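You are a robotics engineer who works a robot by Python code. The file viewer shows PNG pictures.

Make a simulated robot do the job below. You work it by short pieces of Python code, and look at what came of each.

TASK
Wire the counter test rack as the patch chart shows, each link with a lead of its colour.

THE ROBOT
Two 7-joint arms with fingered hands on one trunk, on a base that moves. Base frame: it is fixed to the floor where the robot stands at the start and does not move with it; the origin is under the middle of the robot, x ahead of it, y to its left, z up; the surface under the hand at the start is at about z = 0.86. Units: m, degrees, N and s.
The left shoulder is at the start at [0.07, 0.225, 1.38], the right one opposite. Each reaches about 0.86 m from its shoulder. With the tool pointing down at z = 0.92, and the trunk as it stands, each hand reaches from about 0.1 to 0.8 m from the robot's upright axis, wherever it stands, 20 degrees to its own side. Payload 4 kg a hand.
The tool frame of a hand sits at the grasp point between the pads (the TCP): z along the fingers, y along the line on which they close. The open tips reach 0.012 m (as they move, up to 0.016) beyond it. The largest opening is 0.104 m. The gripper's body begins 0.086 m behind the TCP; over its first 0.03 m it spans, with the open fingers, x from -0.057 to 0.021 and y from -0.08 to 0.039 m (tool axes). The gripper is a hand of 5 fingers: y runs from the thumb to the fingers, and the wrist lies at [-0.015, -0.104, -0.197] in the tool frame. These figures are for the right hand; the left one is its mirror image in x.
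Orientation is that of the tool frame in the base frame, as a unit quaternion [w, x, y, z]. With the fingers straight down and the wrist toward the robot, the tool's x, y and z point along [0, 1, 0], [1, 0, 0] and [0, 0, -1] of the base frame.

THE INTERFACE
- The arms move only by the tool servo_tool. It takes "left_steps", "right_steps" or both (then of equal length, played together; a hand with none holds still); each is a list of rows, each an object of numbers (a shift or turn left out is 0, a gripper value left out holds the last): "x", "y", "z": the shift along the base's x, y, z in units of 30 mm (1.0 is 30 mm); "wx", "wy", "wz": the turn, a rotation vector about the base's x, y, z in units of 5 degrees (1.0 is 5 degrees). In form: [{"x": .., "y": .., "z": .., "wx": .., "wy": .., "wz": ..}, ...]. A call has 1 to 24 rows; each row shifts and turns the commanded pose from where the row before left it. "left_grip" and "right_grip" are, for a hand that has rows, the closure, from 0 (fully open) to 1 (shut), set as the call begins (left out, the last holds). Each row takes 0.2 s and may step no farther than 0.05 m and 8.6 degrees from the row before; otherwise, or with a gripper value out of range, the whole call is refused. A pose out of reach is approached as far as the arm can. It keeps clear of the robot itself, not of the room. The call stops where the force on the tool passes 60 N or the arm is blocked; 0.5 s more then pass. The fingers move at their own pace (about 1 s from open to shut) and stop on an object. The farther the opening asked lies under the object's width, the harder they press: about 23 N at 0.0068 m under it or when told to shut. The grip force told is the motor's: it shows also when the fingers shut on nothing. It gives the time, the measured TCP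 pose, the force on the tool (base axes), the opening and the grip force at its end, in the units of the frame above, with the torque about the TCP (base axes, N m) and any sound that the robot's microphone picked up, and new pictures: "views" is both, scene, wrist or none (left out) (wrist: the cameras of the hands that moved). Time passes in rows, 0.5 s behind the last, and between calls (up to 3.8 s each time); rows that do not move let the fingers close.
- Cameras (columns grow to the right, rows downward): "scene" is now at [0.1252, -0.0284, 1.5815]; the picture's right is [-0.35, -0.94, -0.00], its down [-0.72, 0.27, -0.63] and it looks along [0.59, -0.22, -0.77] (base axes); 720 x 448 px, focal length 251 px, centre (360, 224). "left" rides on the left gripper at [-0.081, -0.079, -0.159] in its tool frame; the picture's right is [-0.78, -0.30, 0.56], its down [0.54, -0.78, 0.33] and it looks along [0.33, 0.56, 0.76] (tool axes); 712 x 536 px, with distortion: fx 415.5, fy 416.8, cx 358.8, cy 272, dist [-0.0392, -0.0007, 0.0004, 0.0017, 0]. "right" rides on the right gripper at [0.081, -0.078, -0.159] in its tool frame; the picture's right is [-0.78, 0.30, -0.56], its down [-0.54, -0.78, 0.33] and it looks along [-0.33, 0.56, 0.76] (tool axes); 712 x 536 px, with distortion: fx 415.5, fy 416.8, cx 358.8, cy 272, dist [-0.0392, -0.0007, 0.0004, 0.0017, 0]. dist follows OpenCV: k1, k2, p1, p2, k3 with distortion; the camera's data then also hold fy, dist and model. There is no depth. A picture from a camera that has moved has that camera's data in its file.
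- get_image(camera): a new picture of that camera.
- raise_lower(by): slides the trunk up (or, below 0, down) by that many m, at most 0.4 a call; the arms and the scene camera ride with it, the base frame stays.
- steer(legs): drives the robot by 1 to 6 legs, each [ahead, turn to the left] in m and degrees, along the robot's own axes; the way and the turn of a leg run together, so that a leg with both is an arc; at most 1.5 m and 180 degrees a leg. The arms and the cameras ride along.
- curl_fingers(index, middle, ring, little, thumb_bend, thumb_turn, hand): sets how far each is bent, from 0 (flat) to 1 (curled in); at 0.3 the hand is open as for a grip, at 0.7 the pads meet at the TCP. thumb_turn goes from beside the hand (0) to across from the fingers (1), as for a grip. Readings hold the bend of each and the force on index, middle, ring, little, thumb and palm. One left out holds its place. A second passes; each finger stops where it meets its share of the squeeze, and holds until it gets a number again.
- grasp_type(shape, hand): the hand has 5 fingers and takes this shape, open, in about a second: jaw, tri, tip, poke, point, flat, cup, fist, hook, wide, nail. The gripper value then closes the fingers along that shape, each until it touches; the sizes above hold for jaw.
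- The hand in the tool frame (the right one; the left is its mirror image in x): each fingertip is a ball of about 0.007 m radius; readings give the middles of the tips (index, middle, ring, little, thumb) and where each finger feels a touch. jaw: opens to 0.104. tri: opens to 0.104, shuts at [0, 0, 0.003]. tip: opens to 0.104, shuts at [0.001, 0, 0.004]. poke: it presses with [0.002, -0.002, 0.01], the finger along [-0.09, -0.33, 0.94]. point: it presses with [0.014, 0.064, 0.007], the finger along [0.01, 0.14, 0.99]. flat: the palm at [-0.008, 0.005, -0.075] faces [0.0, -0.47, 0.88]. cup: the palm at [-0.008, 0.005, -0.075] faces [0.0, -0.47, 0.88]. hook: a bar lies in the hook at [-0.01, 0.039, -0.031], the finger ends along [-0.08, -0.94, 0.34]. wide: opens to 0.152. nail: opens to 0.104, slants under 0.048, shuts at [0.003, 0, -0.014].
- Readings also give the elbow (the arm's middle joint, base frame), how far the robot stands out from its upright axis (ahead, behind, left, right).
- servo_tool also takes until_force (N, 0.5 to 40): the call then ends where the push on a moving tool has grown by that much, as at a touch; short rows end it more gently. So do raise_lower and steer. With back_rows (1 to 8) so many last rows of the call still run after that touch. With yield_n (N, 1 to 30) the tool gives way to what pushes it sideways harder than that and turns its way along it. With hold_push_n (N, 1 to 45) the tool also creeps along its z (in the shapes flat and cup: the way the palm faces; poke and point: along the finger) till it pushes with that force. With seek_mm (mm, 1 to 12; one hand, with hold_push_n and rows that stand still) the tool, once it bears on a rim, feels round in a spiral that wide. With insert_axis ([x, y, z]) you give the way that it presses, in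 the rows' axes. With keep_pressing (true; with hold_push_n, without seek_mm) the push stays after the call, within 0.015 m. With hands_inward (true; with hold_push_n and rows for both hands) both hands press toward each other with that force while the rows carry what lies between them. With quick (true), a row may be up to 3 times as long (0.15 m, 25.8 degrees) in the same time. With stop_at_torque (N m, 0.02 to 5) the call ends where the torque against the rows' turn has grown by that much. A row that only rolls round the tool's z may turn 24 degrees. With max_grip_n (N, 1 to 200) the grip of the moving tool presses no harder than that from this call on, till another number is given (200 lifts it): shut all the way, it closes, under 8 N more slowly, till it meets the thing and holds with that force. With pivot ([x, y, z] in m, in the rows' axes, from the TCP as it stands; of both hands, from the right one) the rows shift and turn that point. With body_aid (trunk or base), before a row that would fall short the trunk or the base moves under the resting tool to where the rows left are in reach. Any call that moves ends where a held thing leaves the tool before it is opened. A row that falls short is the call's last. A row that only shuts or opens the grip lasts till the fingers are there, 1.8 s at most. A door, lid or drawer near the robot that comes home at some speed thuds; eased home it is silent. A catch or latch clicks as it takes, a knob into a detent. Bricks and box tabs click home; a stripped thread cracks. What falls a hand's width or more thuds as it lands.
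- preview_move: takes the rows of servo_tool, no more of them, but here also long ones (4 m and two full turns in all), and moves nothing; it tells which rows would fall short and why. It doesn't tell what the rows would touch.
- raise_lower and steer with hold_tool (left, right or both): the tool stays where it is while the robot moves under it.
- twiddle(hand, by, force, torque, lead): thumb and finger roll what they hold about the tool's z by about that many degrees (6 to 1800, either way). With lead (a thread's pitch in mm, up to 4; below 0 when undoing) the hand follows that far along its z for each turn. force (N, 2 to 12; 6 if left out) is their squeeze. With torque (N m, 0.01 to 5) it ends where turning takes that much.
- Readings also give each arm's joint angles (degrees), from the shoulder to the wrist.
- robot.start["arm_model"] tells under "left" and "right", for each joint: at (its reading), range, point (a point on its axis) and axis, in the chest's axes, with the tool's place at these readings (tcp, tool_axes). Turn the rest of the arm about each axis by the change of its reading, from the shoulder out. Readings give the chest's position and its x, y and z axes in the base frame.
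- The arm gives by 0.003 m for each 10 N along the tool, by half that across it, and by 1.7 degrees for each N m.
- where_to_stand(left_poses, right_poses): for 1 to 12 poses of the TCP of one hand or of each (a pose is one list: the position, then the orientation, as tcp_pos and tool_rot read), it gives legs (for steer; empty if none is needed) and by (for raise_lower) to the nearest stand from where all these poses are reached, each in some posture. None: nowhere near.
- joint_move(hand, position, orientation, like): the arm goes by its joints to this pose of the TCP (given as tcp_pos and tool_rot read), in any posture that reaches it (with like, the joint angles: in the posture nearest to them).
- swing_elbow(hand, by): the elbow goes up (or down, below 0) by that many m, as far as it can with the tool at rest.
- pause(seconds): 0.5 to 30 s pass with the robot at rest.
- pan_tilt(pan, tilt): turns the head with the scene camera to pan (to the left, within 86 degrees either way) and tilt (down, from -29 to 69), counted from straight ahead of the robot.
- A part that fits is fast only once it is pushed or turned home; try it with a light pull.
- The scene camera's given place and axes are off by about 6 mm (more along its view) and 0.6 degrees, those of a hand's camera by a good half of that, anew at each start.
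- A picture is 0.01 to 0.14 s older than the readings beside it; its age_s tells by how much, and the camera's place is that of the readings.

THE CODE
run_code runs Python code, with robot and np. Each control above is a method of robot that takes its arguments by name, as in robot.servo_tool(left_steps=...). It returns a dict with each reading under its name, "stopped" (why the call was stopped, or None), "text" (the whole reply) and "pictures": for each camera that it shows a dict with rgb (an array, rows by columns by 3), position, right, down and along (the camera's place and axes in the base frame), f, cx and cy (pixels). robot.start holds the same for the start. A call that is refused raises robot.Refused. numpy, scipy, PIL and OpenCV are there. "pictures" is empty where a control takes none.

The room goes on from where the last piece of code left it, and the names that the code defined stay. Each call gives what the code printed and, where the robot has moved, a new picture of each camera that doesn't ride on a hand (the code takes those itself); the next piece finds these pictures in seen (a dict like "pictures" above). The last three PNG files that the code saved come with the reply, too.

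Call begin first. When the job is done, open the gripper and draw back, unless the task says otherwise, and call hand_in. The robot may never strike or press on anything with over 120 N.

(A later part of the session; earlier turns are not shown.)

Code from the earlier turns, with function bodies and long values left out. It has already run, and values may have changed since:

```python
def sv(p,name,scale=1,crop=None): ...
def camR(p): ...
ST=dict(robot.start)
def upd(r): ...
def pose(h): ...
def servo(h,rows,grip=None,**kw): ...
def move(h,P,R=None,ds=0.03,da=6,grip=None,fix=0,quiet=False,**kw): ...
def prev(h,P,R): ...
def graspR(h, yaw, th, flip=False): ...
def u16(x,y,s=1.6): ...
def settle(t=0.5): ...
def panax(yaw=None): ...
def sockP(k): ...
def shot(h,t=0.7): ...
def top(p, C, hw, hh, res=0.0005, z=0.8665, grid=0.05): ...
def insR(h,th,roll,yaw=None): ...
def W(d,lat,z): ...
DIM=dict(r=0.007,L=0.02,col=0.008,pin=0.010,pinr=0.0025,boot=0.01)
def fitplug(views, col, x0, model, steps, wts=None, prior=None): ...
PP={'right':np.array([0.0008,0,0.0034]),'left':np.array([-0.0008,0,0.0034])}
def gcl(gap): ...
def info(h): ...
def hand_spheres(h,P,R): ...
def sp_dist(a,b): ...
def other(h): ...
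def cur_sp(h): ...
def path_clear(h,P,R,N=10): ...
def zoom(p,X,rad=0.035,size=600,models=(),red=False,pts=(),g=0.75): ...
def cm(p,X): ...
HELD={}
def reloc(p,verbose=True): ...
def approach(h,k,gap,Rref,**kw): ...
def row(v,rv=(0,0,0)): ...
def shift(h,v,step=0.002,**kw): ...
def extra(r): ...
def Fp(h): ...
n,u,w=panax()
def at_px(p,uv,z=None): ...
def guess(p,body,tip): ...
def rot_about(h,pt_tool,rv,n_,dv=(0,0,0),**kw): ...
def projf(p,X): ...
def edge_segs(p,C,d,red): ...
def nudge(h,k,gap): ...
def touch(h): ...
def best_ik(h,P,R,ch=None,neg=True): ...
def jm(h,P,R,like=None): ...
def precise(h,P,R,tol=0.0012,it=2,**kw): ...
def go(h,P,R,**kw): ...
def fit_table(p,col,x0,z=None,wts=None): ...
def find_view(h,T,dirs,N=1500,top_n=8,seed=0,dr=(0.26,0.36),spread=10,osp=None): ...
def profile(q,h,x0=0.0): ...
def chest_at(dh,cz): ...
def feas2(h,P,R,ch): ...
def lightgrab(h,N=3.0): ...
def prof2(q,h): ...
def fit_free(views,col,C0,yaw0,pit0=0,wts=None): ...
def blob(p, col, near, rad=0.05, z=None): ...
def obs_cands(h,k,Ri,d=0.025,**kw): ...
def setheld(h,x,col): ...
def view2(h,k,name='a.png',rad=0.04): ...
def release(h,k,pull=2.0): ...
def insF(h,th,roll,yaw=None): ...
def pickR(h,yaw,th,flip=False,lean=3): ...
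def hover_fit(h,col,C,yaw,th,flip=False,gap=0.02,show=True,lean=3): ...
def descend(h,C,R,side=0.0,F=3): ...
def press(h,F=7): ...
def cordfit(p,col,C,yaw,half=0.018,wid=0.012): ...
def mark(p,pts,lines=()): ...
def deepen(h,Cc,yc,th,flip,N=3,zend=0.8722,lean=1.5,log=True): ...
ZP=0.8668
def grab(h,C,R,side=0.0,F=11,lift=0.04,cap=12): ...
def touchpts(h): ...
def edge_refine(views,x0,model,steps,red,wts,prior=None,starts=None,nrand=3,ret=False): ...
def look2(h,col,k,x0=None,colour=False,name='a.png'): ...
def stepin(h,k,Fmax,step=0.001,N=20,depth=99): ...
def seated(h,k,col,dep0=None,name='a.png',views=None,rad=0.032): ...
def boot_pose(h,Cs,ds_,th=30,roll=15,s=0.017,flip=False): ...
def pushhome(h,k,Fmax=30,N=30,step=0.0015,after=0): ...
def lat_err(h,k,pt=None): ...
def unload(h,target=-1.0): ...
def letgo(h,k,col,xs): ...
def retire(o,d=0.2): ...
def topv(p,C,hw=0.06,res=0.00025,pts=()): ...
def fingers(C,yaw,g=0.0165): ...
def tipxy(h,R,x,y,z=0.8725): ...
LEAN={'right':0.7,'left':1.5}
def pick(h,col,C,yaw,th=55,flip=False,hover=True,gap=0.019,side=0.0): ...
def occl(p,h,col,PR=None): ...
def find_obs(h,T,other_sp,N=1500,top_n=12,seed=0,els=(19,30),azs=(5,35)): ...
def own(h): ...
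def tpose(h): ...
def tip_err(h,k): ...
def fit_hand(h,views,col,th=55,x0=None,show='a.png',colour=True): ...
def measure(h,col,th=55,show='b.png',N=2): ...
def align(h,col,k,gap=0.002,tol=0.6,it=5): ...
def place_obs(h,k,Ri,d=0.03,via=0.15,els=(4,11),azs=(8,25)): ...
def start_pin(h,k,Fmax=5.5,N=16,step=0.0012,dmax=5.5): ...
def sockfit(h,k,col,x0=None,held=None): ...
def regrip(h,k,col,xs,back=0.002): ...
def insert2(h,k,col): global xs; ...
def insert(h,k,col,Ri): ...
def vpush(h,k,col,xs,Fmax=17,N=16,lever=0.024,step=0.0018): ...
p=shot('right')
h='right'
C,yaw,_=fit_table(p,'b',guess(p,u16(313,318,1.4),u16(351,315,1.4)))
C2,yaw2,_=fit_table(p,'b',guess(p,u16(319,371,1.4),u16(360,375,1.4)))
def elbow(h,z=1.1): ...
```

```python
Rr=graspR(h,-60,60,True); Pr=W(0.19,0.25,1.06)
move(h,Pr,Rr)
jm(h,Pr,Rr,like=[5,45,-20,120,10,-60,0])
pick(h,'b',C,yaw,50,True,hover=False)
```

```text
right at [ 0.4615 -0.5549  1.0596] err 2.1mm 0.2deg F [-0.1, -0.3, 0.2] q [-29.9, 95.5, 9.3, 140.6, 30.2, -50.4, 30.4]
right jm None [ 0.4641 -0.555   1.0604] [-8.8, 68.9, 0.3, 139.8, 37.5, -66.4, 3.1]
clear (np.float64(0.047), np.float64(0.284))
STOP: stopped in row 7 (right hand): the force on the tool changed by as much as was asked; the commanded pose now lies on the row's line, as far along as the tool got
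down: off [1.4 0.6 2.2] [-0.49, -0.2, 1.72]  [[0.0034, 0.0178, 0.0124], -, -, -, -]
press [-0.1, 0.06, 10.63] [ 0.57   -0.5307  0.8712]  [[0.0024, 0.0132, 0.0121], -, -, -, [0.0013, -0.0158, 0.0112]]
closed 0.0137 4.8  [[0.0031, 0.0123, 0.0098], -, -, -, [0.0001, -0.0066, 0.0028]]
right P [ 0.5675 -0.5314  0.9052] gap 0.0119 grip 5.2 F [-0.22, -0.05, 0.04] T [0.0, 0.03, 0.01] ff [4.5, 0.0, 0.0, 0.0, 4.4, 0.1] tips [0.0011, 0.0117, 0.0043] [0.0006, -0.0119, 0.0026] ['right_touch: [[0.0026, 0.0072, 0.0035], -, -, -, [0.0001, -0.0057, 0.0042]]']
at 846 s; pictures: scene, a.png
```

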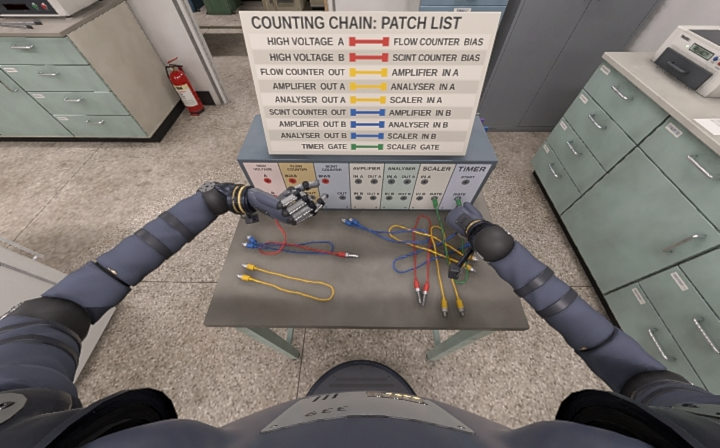

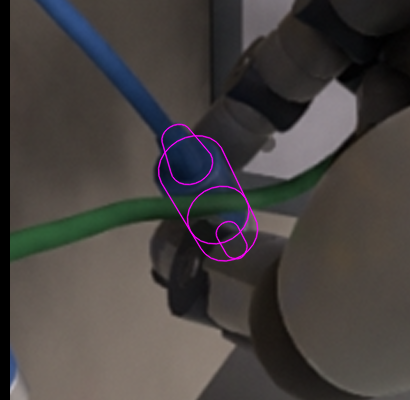

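```python
for P,yw,th in [((0.55,-0.548,0.905),-70,52),((0.47,-0.545,0.91),-85,60),((0.395,-0.50,0.91),-95,65)]:
    go(h,P,graspR(h,yw,th,True),ds=0.012,da=4,quiet=True,until_force=4)
settle(); info(h); p=shot(h); sv(p,'a.png')
```

```text
right P [ 0.3965 -0.5014  0.911 ] gap 0.0095 grip 12.3 F [2.15, -0.12, 0.04] T [-0.01, 0.02, 0.0] ff [7.9, 0.0, 0.1, 0.1, 7.4, 0.1] tips [0.001, 0.0131, 0.0037] [0.0011, -0.0097, 0.0016] ['right_touch: [[0.0023, 0.008, 0.0051], -, -, -, [0.0007, -0.0052, 0.0041]]']
at 860 s; pictures: scene, a.png
```

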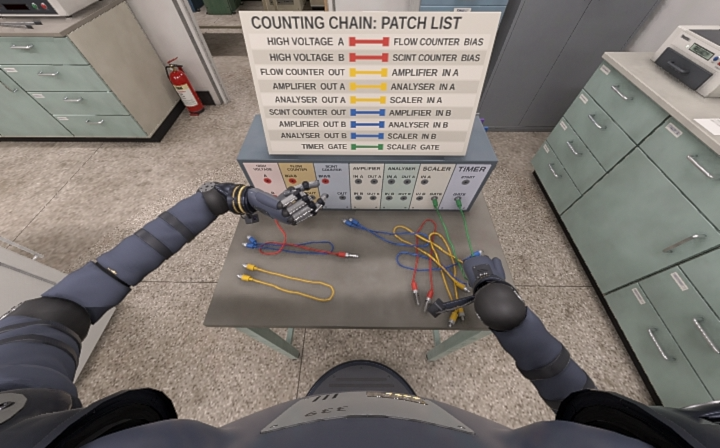

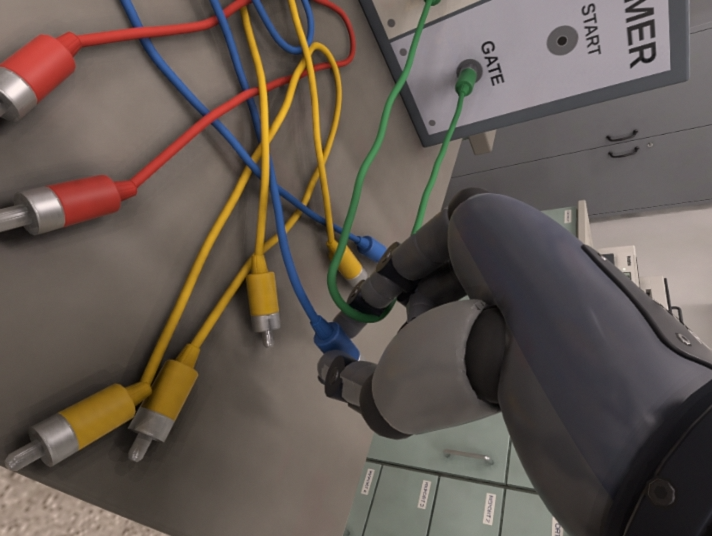

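```python
R=graspR(h,-115,52,True)
go(h,(0.42,-0.515,0.895),R,ds=0.01,da=4,quiet=True); settle(); print(ST[h+'_mean force'])
def putdown(h,gap=0.024):
    r=shift(h,[0,0,0.8725-pose(h)[0][2]],0.003,until_force=2.5); servo(h,[{}]*5,grip=gcl(gap),max_grip_n=200)
putdown(h)
shift(h,[0.012,0,0.025],0.006); shift(h,[0.03,-0.015,0.06],0.008); settle(); print(ST[h+'_mean force'])
p=shot(h); sv(p,'b.png',0.7)
```

```text
[-0.52, -0.58, -0.17]
[-0.39, -0.23, -0.1]
at 873 s; pictures: scene, b.png
```

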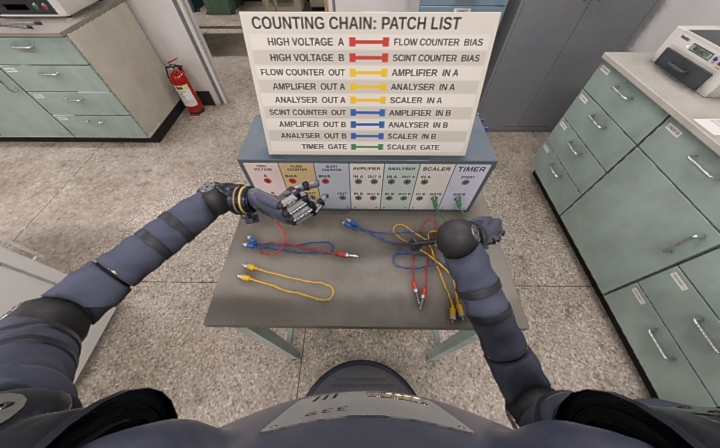

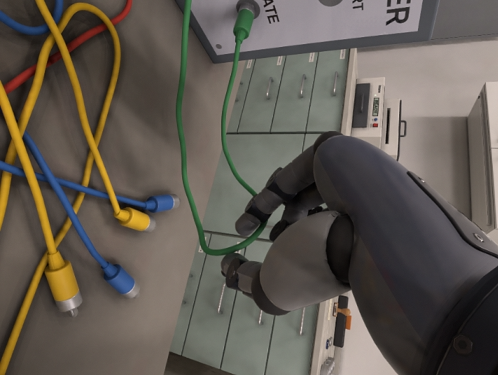

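```python
R=graspR(h,-70,75,True)
go(h,W(0.16,0.30,0.95),R,ds=0.012,da=4,quiet=True,until_force=4)
go(h,W(0.10,0.335,0.93),R,ds=0.012,da=4,quiet=True,until_force=4)
go(h,W(0.085,0.335,0.885),R,ds=0.012,da=4,quiet=True,until_force=4); settle(); print(ST[h+'_mean force'])
p=shot(h); sv(p,'b.png',0.7)
```

```text
[-0.38, -0.27, -0.1]
at 883 s; pictures: scene, b.png
```

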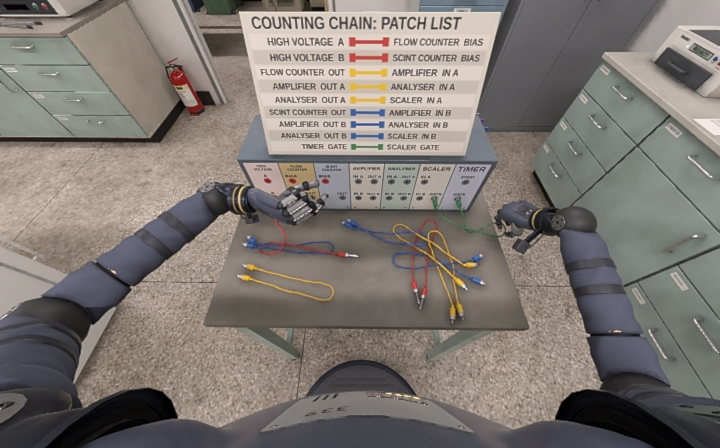

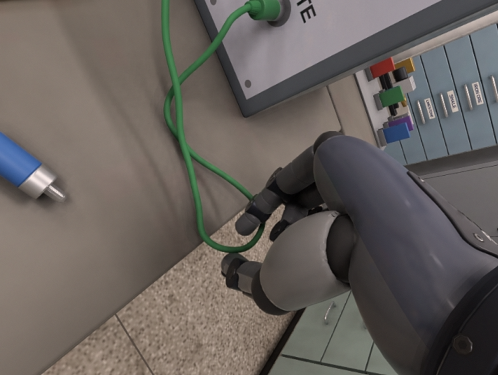

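```python
P_,R_=pose(h); shift(h,R_@np.array([0.004,0.016,-0.024]),0.004); shift(h,[0,0,0.05],0.008); settle(); print(ST[h+'_mean force'])
p0=shot(h)
go('right',W(0.24,0.30,1.03),graspR('right',85,80),quiet=True); p=shot('right'); sv(p,'a.png',1.4)
```

```text
[0.02, -0.27, -0.19]
STOP: stopped in row 6 (right hand): the held thing left the tool; the commanded pose is now the measured one
right at [ 0.467  -0.6177  1.0027] err 68.6mm 13.2deg F [0.1, -0.3, -0.5] q [-5.0, 34.8, 22.8, 120.3, 48.4, -84.1, -8.7]
Traceback (most recent call last):
  File "code108", line 3, in <module>
    go('right',W(0.24,0.30,1.03),graspR('right',85,80),quiet=True); p=shot('right'); sv(p,'a.png',1.4)
    ~~^^^^^^^^^^^^^^^^^^^^^^^^^^^^^^^^^^^^^^^^^^^^^^^^^^^^^^^^^^^^
  File "code45", line 5, in go
    if r['stopped']: raise RuntimeError('stopped')
                     ^^^^^^^^^^^^^^^^^^^^^^^^^^^^^
RuntimeError: stopped
at 890 s; pictures: scene
```

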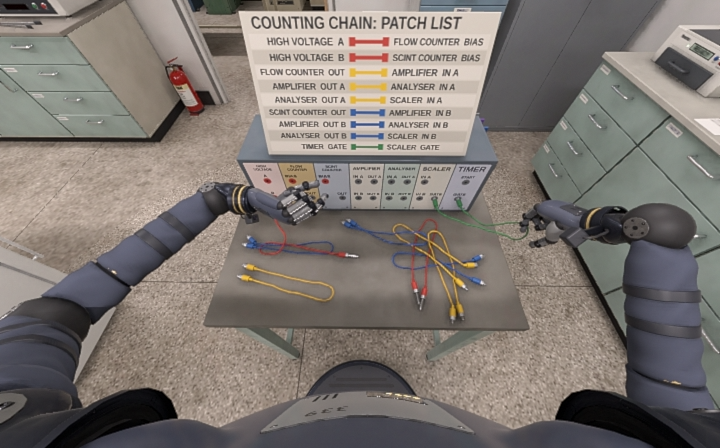

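```python
settle(1.5); p=shot('right'); sv(p,'a.png',1.3); print(touch(h),ST[h+'_mean force'])
def check(p,ks,size=240):
    p=reloc(p,False); n=panax()[0]
    return np.hstack([zoom(p,sockP(k_)-0.012*n,rad=0.024,size=size,models=[(sockP(k_)-0.0188*n,n)])[0] for k_ in ks])
sv(check(p,['ScG','TG'],300),'b.png')
```

```text
None [0.38, 0.37, -0.1]
at 892 s; pictures: scene, a.png, b.png
```

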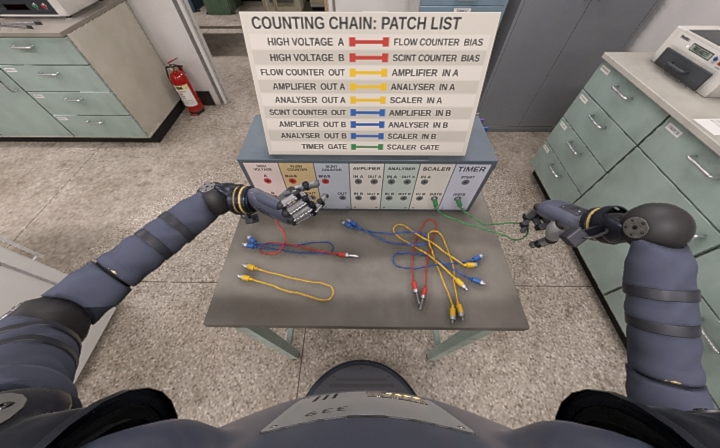

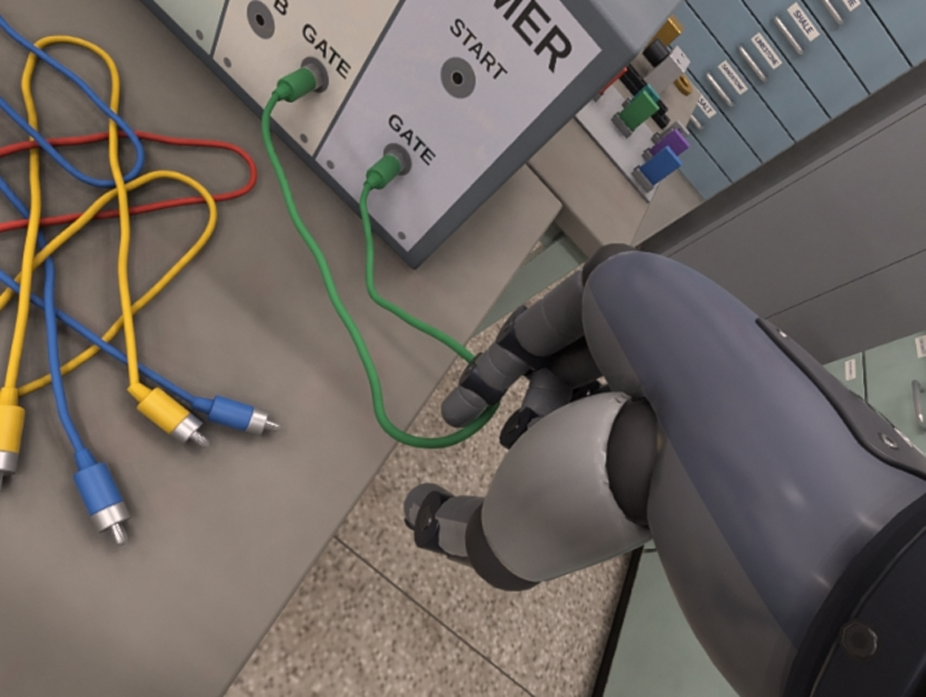

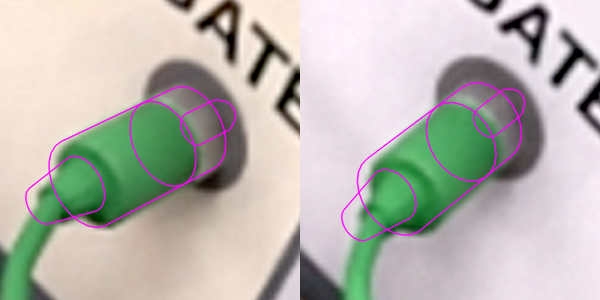

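```python
R=graspR(h,10,85,True)
go(h,W(0.11,0.32,0.93),R,ds=0.012,da=4,quiet=True)
go(h,W(0.11,0.345,0.90),R,ds=0.012,da=4,quiet=True,grip=0.3)
servo(h,[{}]*4,grip=0.0); shift(h,[0,0,0.11],0.01); settle(1.0)
p=shot(h); sv(p,'b.png',0.7); print(ST[h+'_mean force'])
```

```text
[0.04, -0.25, 0.08]
at 909 s; pictures: scene, b.png
```

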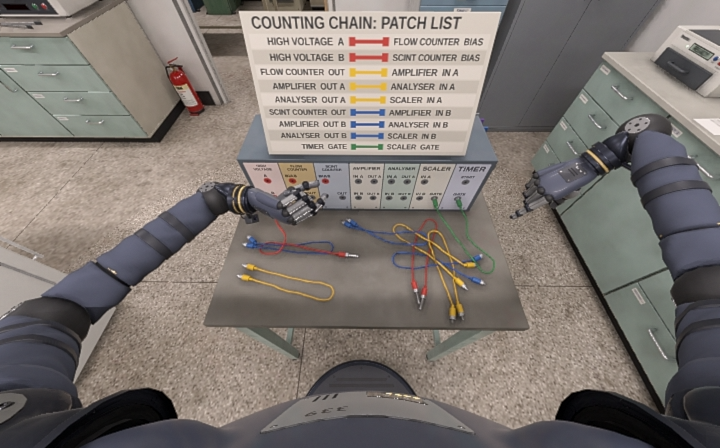

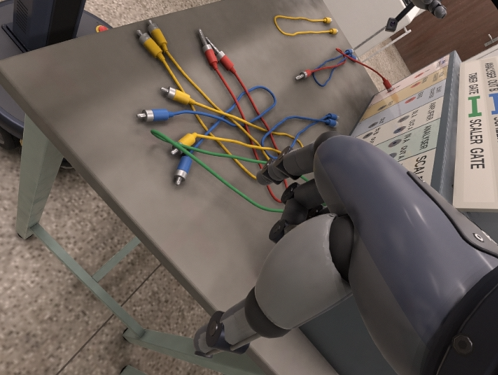

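```python
go('right',W(0.24,0.30,1.03),graspR('right',85,80),quiet=True,grip=gcl(0.02)); p=shot('right')
sv(top(p,(0.49,-0.46),0.16,0.16,0.0004,ZP),'a.png'); print(ST['right_joint angles'])
```

```text
[-39.9, 58.8, 36.8, 130.4, 64.4, -61.3, 20.2]
at 916 s; pictures: scene, a.png
```

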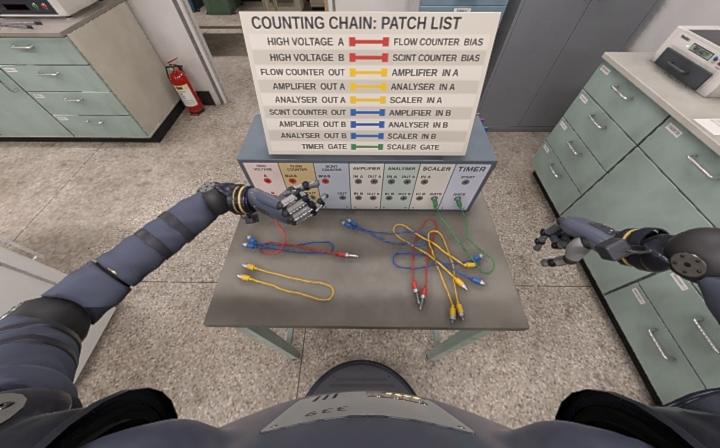

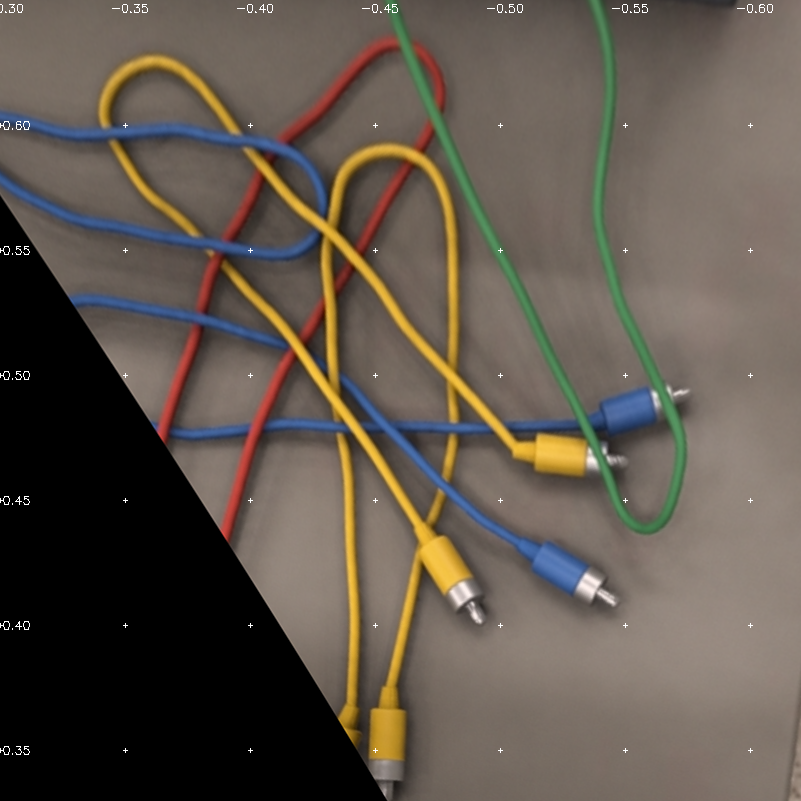

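```python
C,yaw,_=fit_table(p,'b',[0.423,-0.524,-122]); print(C,yaw)
Rr=graspR(h,-100,65,True); Pr=W(0.22,0.24,1.03); go(h,Pr,Rr,quiet=True); print(ST['right_joint angles'])
pick(h,'b',C,yaw,48,True,hover=False)
k='ScIB'; Ri=insF(h,48,0)
go(h,W(0.2,0.13,0.945),graspR(h,-75,48,True),ds=0.012,da=4,quiet=True,until_force=4)
go(h,W(0.13,0.09,0.945),graspR(h,-25,48,True),ds=0.012,da=4,quiet=True,until_force=4)
go(h,W(0.07,0.092,0.935),Ri,ds=0.012,da=4,quiet=True,until_force=4); settle(); info(h)
t=place_obs(h,k,Ri); p=shot(h); sv(p,'b.png',0.8)
```

```text
[ 0.4232 -0.5236  0.8668] -121.41033477370968
[16.5, 57.3, -31.9, 141.2, 15.8, -104.0, 42.3]
clear (np.float64(0.057), np.float64(0.193))
STOP: stopped in row 7 (right hand): the force on the tool changed by as much as was asked; the commanded pose now lies on the row's line, as far along as the tool got
down: off [-0.3 -0.2  2.3] [0.1, 0.09, 0.32] None
press [-1.37, -0.49, 11.01] [ 0.4234 -0.5229  0.871 ]  [[0.0033, 0.0145, 0.012], -, -, -, [0.0033, -0.0185, 0.0119]]
closed 0.0137 4.9  [[0.0023, 0.0128, 0.0093], -, -, -, [0.0011, -0.0067, 0.004]]
right P [ 0.4249 -0.5235  0.9052] gap 0.0118 grip 12.0 F [0.2, 0.35, -0.58] T [0.02, 0.0, 0.01] ff [10.8, 0.0, 0.0, 0.0, 10.3, 0.0] tips [0.0023, 0.0112, 0.0032] [0.0004, -0.0121, 0.0019] ['right_touch: [[0.0023, 0.0069, 0.004], -, -, -, [0.001, -0.0071, 0.0033]]']
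right P [ 0.6035 -0.4159  0.9364] gap 0.01 grip 12.2 F [-0.01, -0.21, 0.06] T [-0.01, 0.02, 0.04] ff [10.1, 0.0, 0.1, 0.1, 9.9, 0.1] tips [0.0014, 0.0122, 0.004] [-0.0001, -0.0106, 0.0028] ['right_touch: [[0.0013, 0.0072, 0.0043], -, -, -, [0.001, -0.0061, 0.0037]]']
obs dist/az/el/roll [ 0.27 15.21  5.81 96.39]
at 950 s; pictures: scene, a.png, b.png
```

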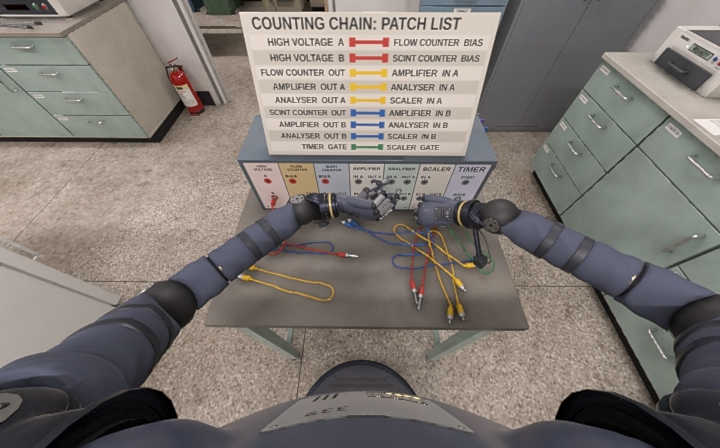

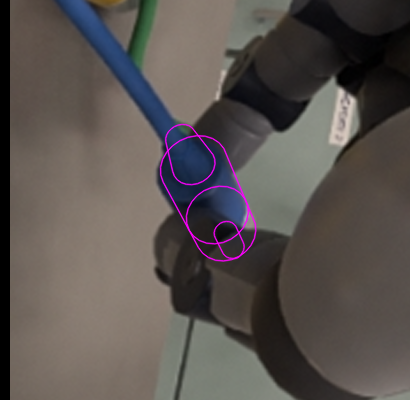

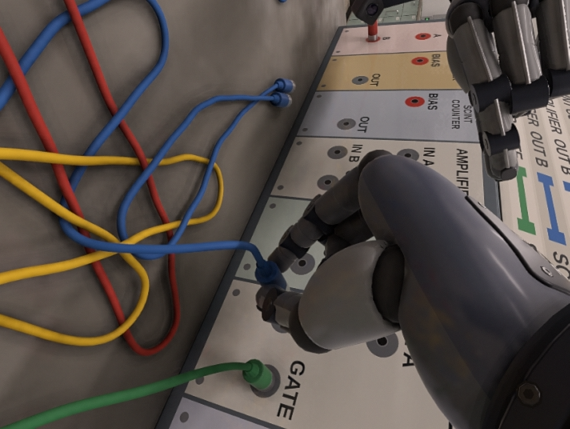

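```python
def capture(h,col):
    q=reloc(shot(other(h)),False); a=own(h); P,R=tpose(h); out=[]
    for p in (a,q):
        w_=occl(p,h,col,(P,R)); v=dict(p); v['position']=R.T@(p['position']-P); v['right'],v['down'],v['along']=(R.T@camR(p)).T; v['w']=w_; out.append(v)
    return out
def fit_tool(h,views,col,th,show='b.png'):
    s=1 if h=='right' else -1
    def dvec(a,b): a,b=np.radians([a,b]); return np.array([s*np.sin(a)*np.cos(b),np.sin(b),np.cos(a)*np.cos(b)])
    def dnv(t): return np.sign(t)*np.array([-s*np.cos(np.radians(t)),0,np.sin(np.radians(t))])
    tp=touchpts(h); y0=0 if tp is None else (tp[0][1]+tp[1][1])/2
    x0=np.r_[PP[h]+0.002*dnv(th)+[0,y0,0],th,0]; model=lambda x:(x[:3],dvec(x[3],x[4]),DIM); wts=[v['w'] for v in views]; st=[1e-3,1e-3,1e-3,3,3]
    xc,c=fitplug(views,col,x0,model,st,wts=wts,prior=lambda x:np.array([(x[1]-y0)/0.0003,x[4]/0.5,(x[3]-x0[3])/2]))
    x=edge_refine(views,x0,model,st,col=='r',wts,prior=lambda x:0.3*((x[1]-y0)/0.0015)**2+0.3*(x[4]/4)**2,starts=[xc,x0+[0,0,0,5,0],x0+[0,0,0,-5,0]],nrand=3)
    setheld(h,x,col); Ct,dt=HELD[h]['C'],HELD[h]['d']; HELD[h]['e']=(Ct-PP[h])@dnv(x[3])*1000
    print('held: C',np.round(Ct*1000,1),'e %.1f'%HELD[h]['e'],'theta %.1f side %.1f'%(x[3],x[4]),'tip',np.round(HELD[h]['tip']*1000,1))
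    if show: sv(np.hstack([zoom(p,Ct+dt*(0.012 if col=='r' else 0.003),rad=0.045 if col=='r' else 0.03,size=320,models=[(Ct,dt)],red=col=='r')[0] for p in views]),show)
def measure_rolls(h,col,th,flip,rolls):
    P0,R0_=pose(h); c=P0+R0_@PP[h]; vs=[]; osp=cur_sp(other(h))
    for i,ro in enumerate(rolls):
        R=(insF if flip else insR)(h,th,ro); P=c-R@PP[h]
        if sp_dist(hand_spheres(h,P,R),osp)<0.02: print('skip roll',ro); continue
        go(h,P,R,da=5,quiet=True); v=capture(h,col); vs+=v if not vs else v[1:]
    fit_tool(h,vs,col,-th if flip else th); return vs
vs=measure_rolls(h,'b',48,True,[-40,15])
```

```text
skip roll -40
held: C [1.5 0.1 5.3] e 2.0 theta -50.0 side -1.5 tip [-19.9  -0.7  23.3]
at 952 s; pictures: scene, b.png
```

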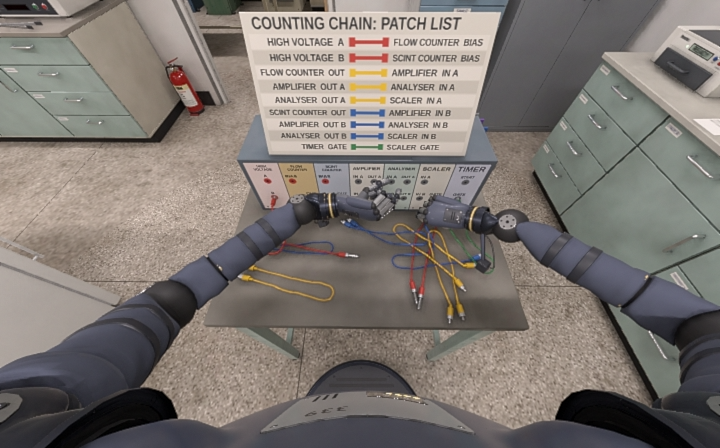

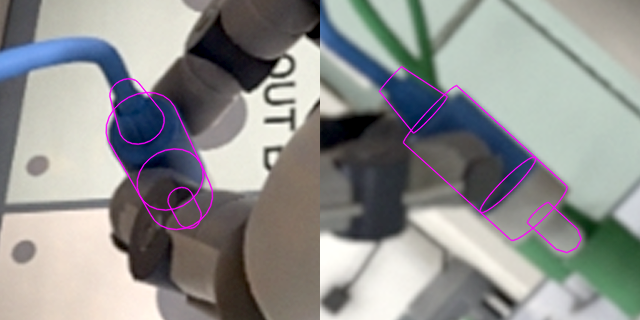

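```python
print(h,k,pose(h)[0],touch(h))
insert(h,'ScIB','b',Ri)
```

```text
right ScIB [ 0.6044 -0.4168  0.9361]  [[0.002, 0.0068, 0.0038], -, -, -, [0.0014, -0.0065, 0.0041]]
aligned after 1 [-1.6  0.  -0.1] [ 0.3 -0. ]
start: -0.3:0.4 0.4:1.4 1.9:2.4 2.0:3.2 3.1:4.3 3.4:5.5 4.3:6.5 [0.4 0.3]  [[0.002, 0.0068, 0.0039], -, -, -, [0.0009, -0.0058, 0.0038]]
free: gap 6.6 right -0.6 up 3.2
regripped [0.8 0.5 0.1] 23.0  [[0.0009, 0.0074, 0.0031], -, -, -, [0.0002, -0.0065, 0.0041]]
push: 9.4(1.2,3.9)-0.8N 9.1(0.4,1.6)0.2N 11.7(1.1,0.3)3.5N 9.0(-0.2,0.6)5.6N 8.0(1.3,1.1)8.0N 7.9(0.1,1.6)9.0N 7.2(0.0,1.8)10.4N 6.7(-0.2,0.2)11.9N heard: snap 6.4(-0.8,-1.4)9.5N 5.9(-0.5,-1.2)11.5N 6.6(-0.8,-1.4)14.2N
ScIB final gap 0.6 right 0.8 up 0.7
at 997 s; pictures: scene, a.png, c.png, b.png
```

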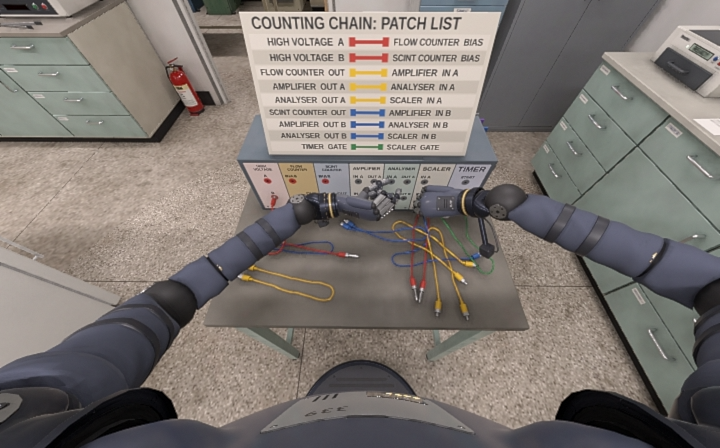

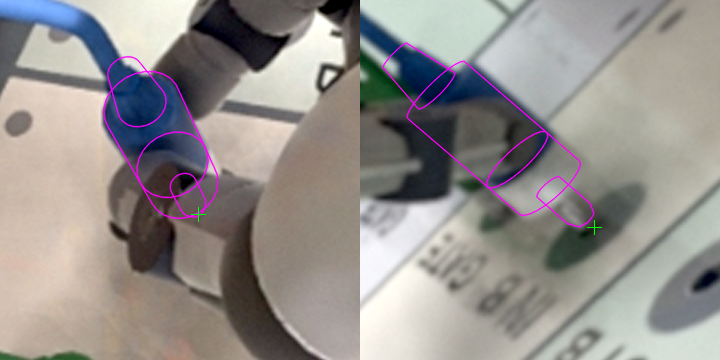

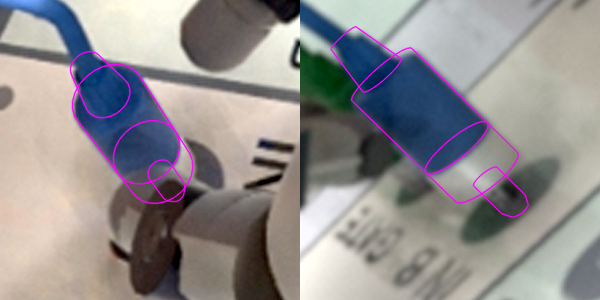

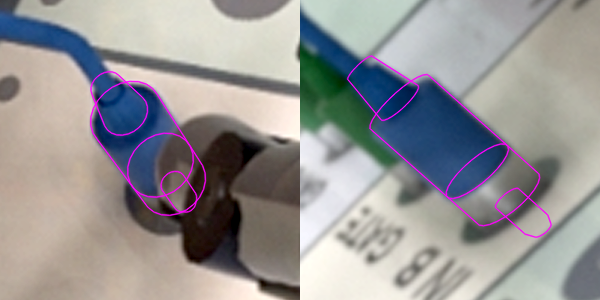

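```python
print(pose('left'),pose('right'),ST['left_joint angles'],ST['right_joint angles'])
```

```text
(array([ 0.6142, -0.3137,  1.0526]), array([[-0.2468, -0.7912,  0.5595],
       [ 0.0928, -0.594 , -0.7991],
       [ 0.9646, -0.1453,  0.2201]])) (array([ 0.6085, -0.4153,  0.9616]), array([[-0.7607,  0.1126,  0.6393],
       [ 0.0825,  0.9936, -0.0768],
       [-0.6439, -0.0057, -0.7651]])) [34.6, 23.8, -53.8, 82.1, -39.3, 42.5, -23.1] [49.1, 56.4, -71.7, 105.2, 69.2, -27.9, -60.3]
at 997 s; pictures: none, as the robot has not moved
```

```python
retire('left',0.2)
P,R=pose('right'); go('right',P-0.05*n+[0,0,0.07],R,quiet=True)
go('right',W(0.20,0.12,1.06),graspR('right',-8,60,True),quiet=True)
p=shot('right'); sv(p,'a.png',1.6)
sv(top(p,W(0.19,0.08,ZP),0.27,0.2,0.0005,ZP),'b.png')
print(pose('right'),ST['right_joint angles'])
```

```text
(array([ 0.4707, -0.4259,  1.0589]), array([[-0.8572,  0.1441,  0.4944],
       [ 0.1255,  0.9896, -0.0707],
       [-0.4994,  0.0014, -0.8664]])) [50.8, 78.3, -64.8, 134.5, 75.8, -39.5, -44.4]
at 1003 s; pictures: scene, a.png, b.png
```

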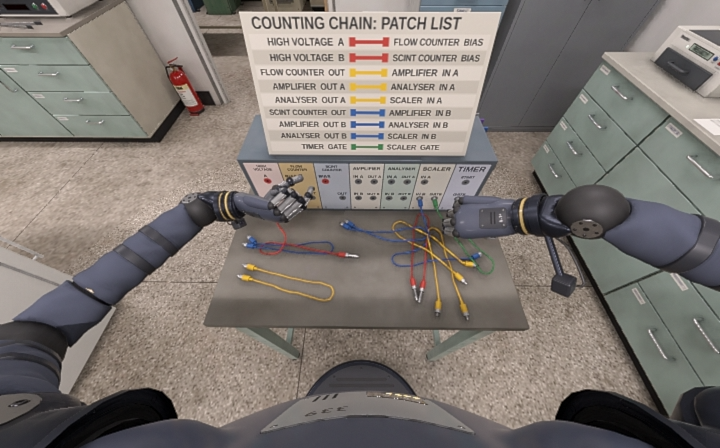

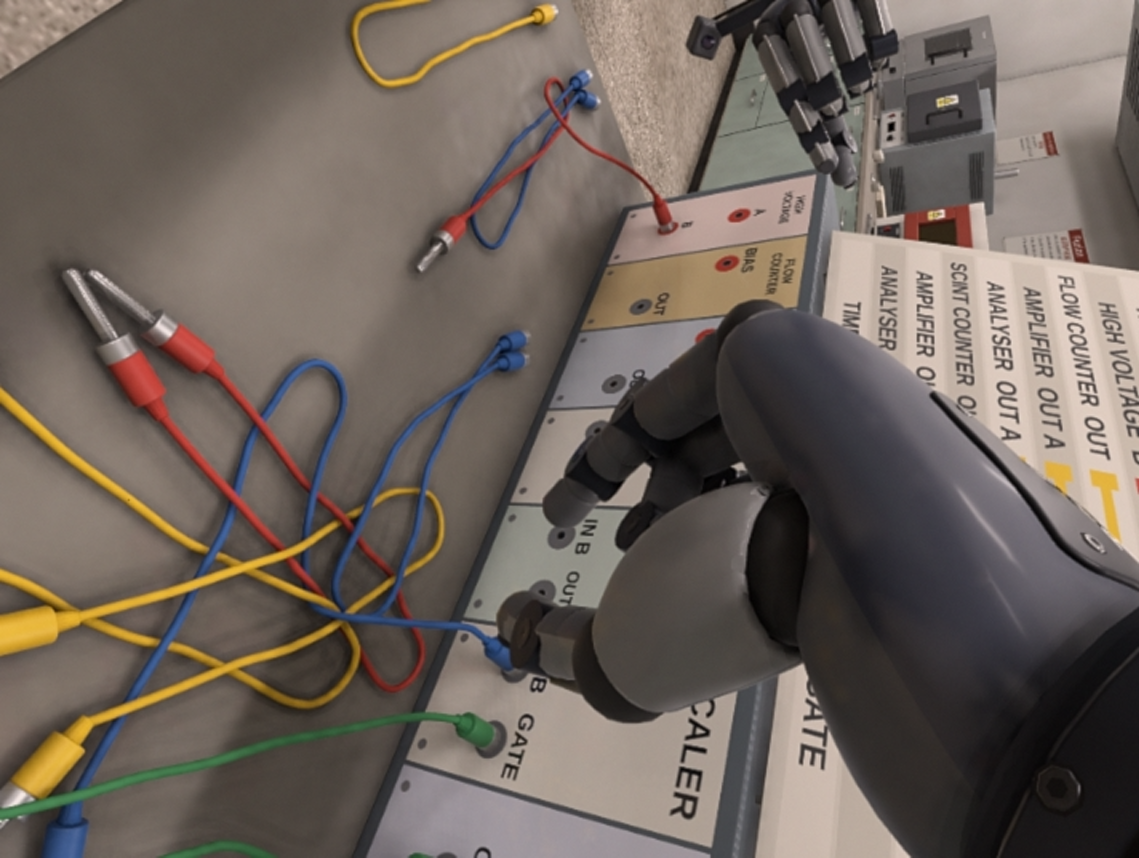

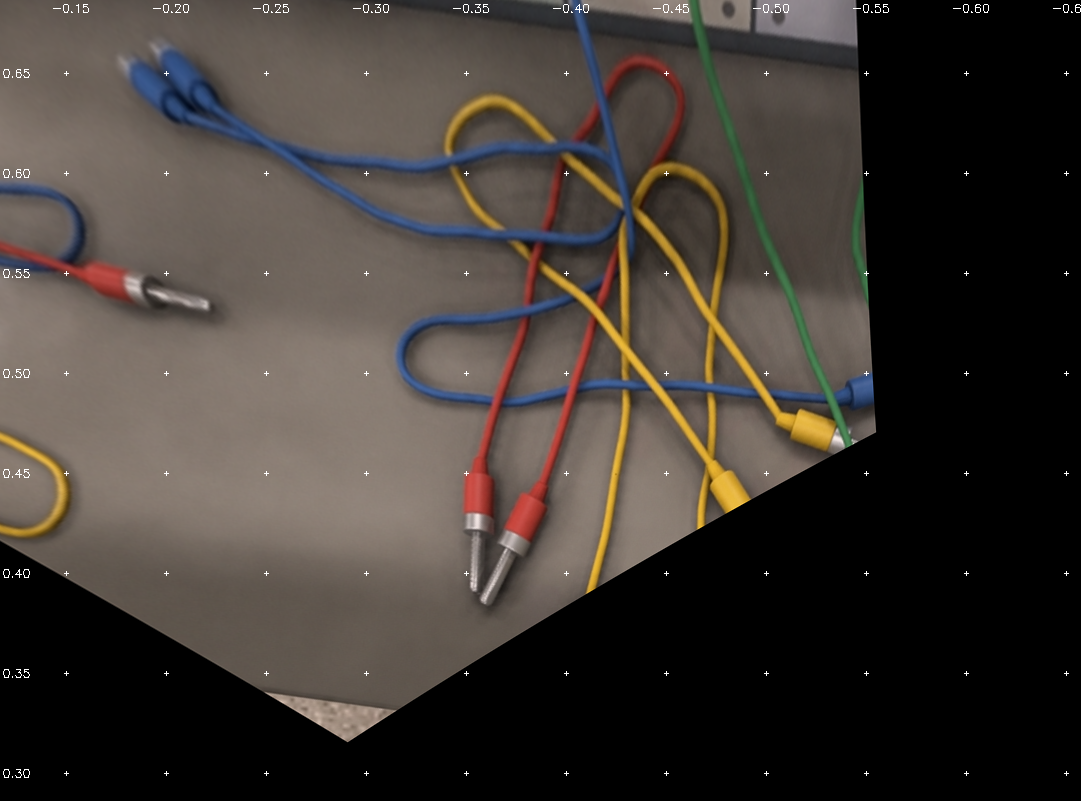

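```python
R=graspR('right',-60,60,True); P=W(0.22,0.17,1.0)
print(prev('right',P,R)[:200], path_clear('right',P,R))
go('right',P,R,quiet=True)
p=shot('right'); sv(p,'a.png',1.6)
sv(top(p,[0.50,-0.52],0.14,0.12,0.0003,ZP,0.02),'b.png')
print(pose('right'),ST['right_joint angles'])
```

```text
every row is in reach
right fingertips at the last pose, as now bent (base frame): [[0.461, -0.464, 0.997], [0.433, -0.459, 1.045], [0.436, -0.469, 1.06], [0.438, -0.475, 1.072], [0.429, -0.482, 0.998 (np.float64(0.12), np.float64(0.261))
(array([ 0.4445, -0.4709,  1.0016]), array([[-0.435 ,  0.8651,  0.2497],
       [ 0.7487,  0.5015, -0.4336],
       [-0.5003, -0.0017, -0.8658]])) [33.7, 70.0, -65.7, 143.7, 11.5, -71.3, 32.1]
at 1005 s; pictures: scene, a.png, b.png
```

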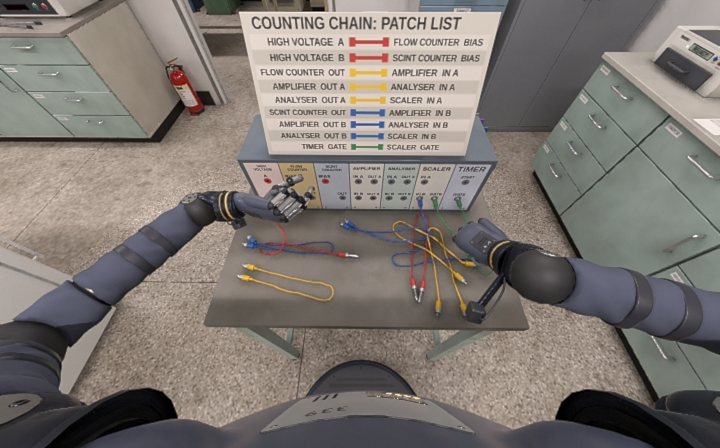

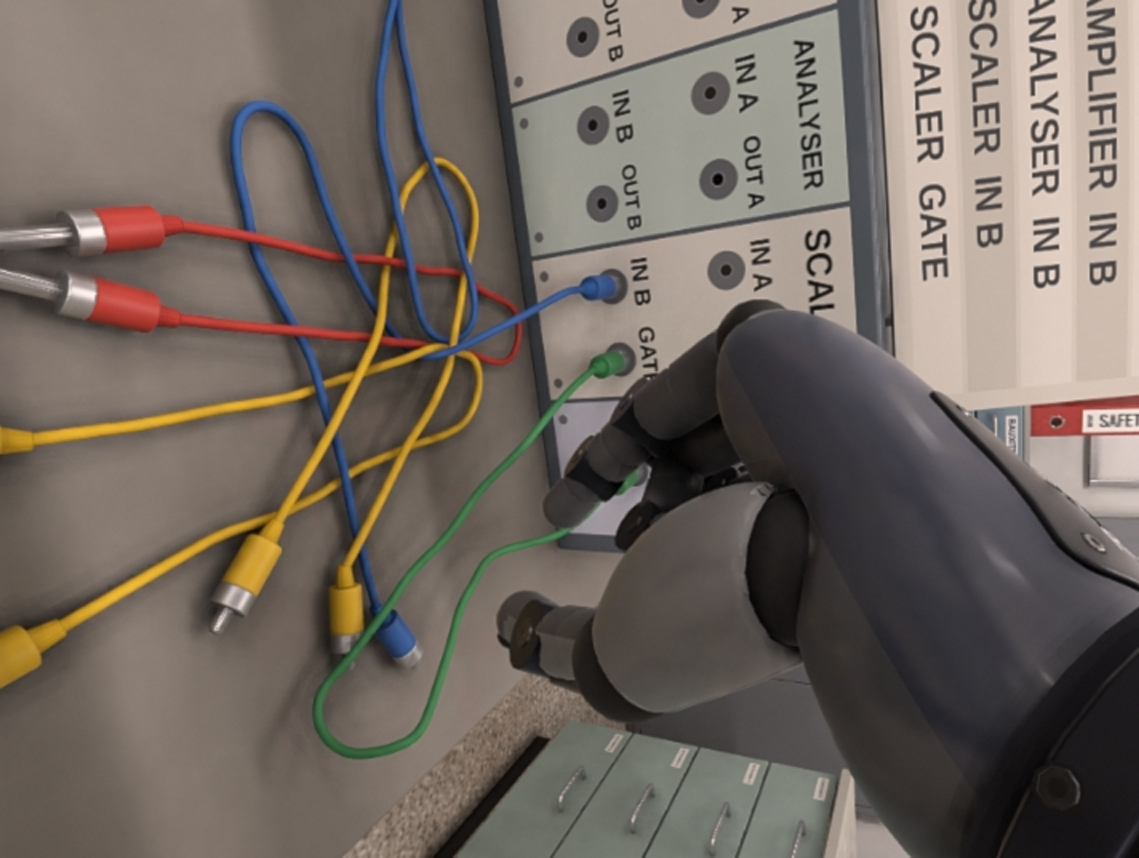

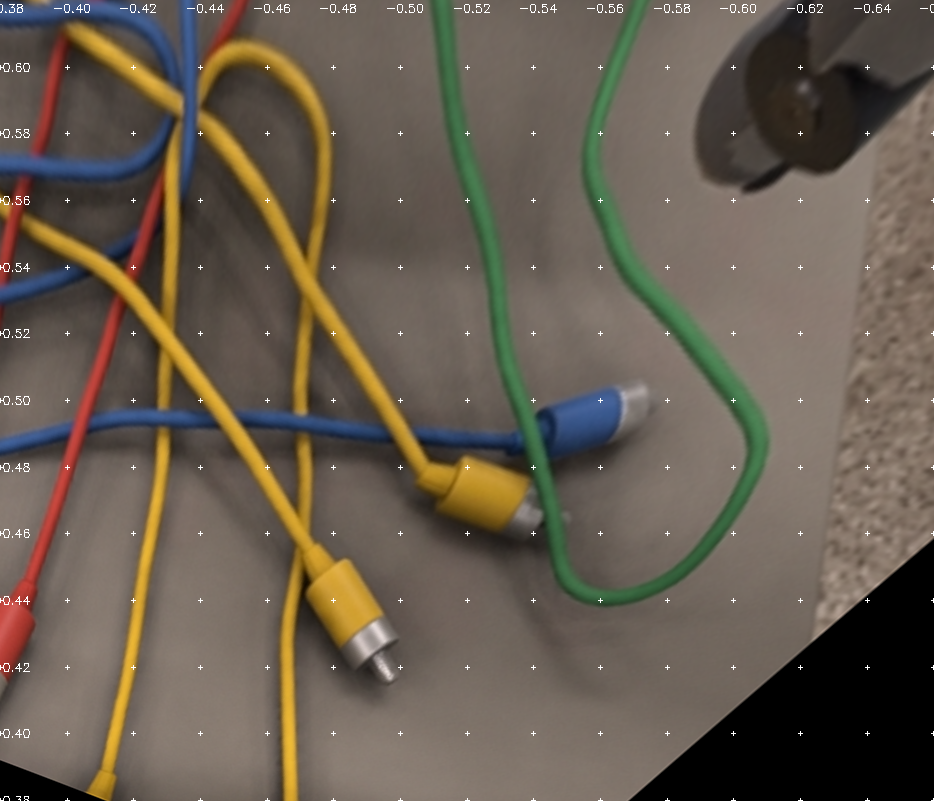

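```python
p1=p
R=graspR('right',-100,60,True); P=np.array([0.50,-0.47,0.99])
print(prev('right',P,R)[:100], path_clear('right',P,R))
go('right',P,R,quiet=True)
p2=shot('right'); sv(p2,'a.png',1.6)
print(p1['position'],p2['position'],ST['right_joint angles'])
ims=[]
for z in (0.867,0.88,0.893,0.906):
    a=top(p1,[0.51,-0.55],0.07,0.09,0.0004,z,0.02); b=top(p2,[0.51,-0.55],0.07,0.09,0.0004,z,0.02); ims.append((a//2+b//2))
sv(np.hstack(ims),'b.png')
```

```text
every row is in reach
right fingertips at the last pose, as now bent (base frame): [[0.518, -0.475,  (np.float64(0.11), np.float64(0.171))
[ 0.3054 -0.3838  1.0992] [ 0.4484 -0.3147  1.0878] [38.6, 42.4, -62.2, 125.6, 7.0, -109.3, 49.6]
at 1008 s; pictures: scene, a.png, b.png
```

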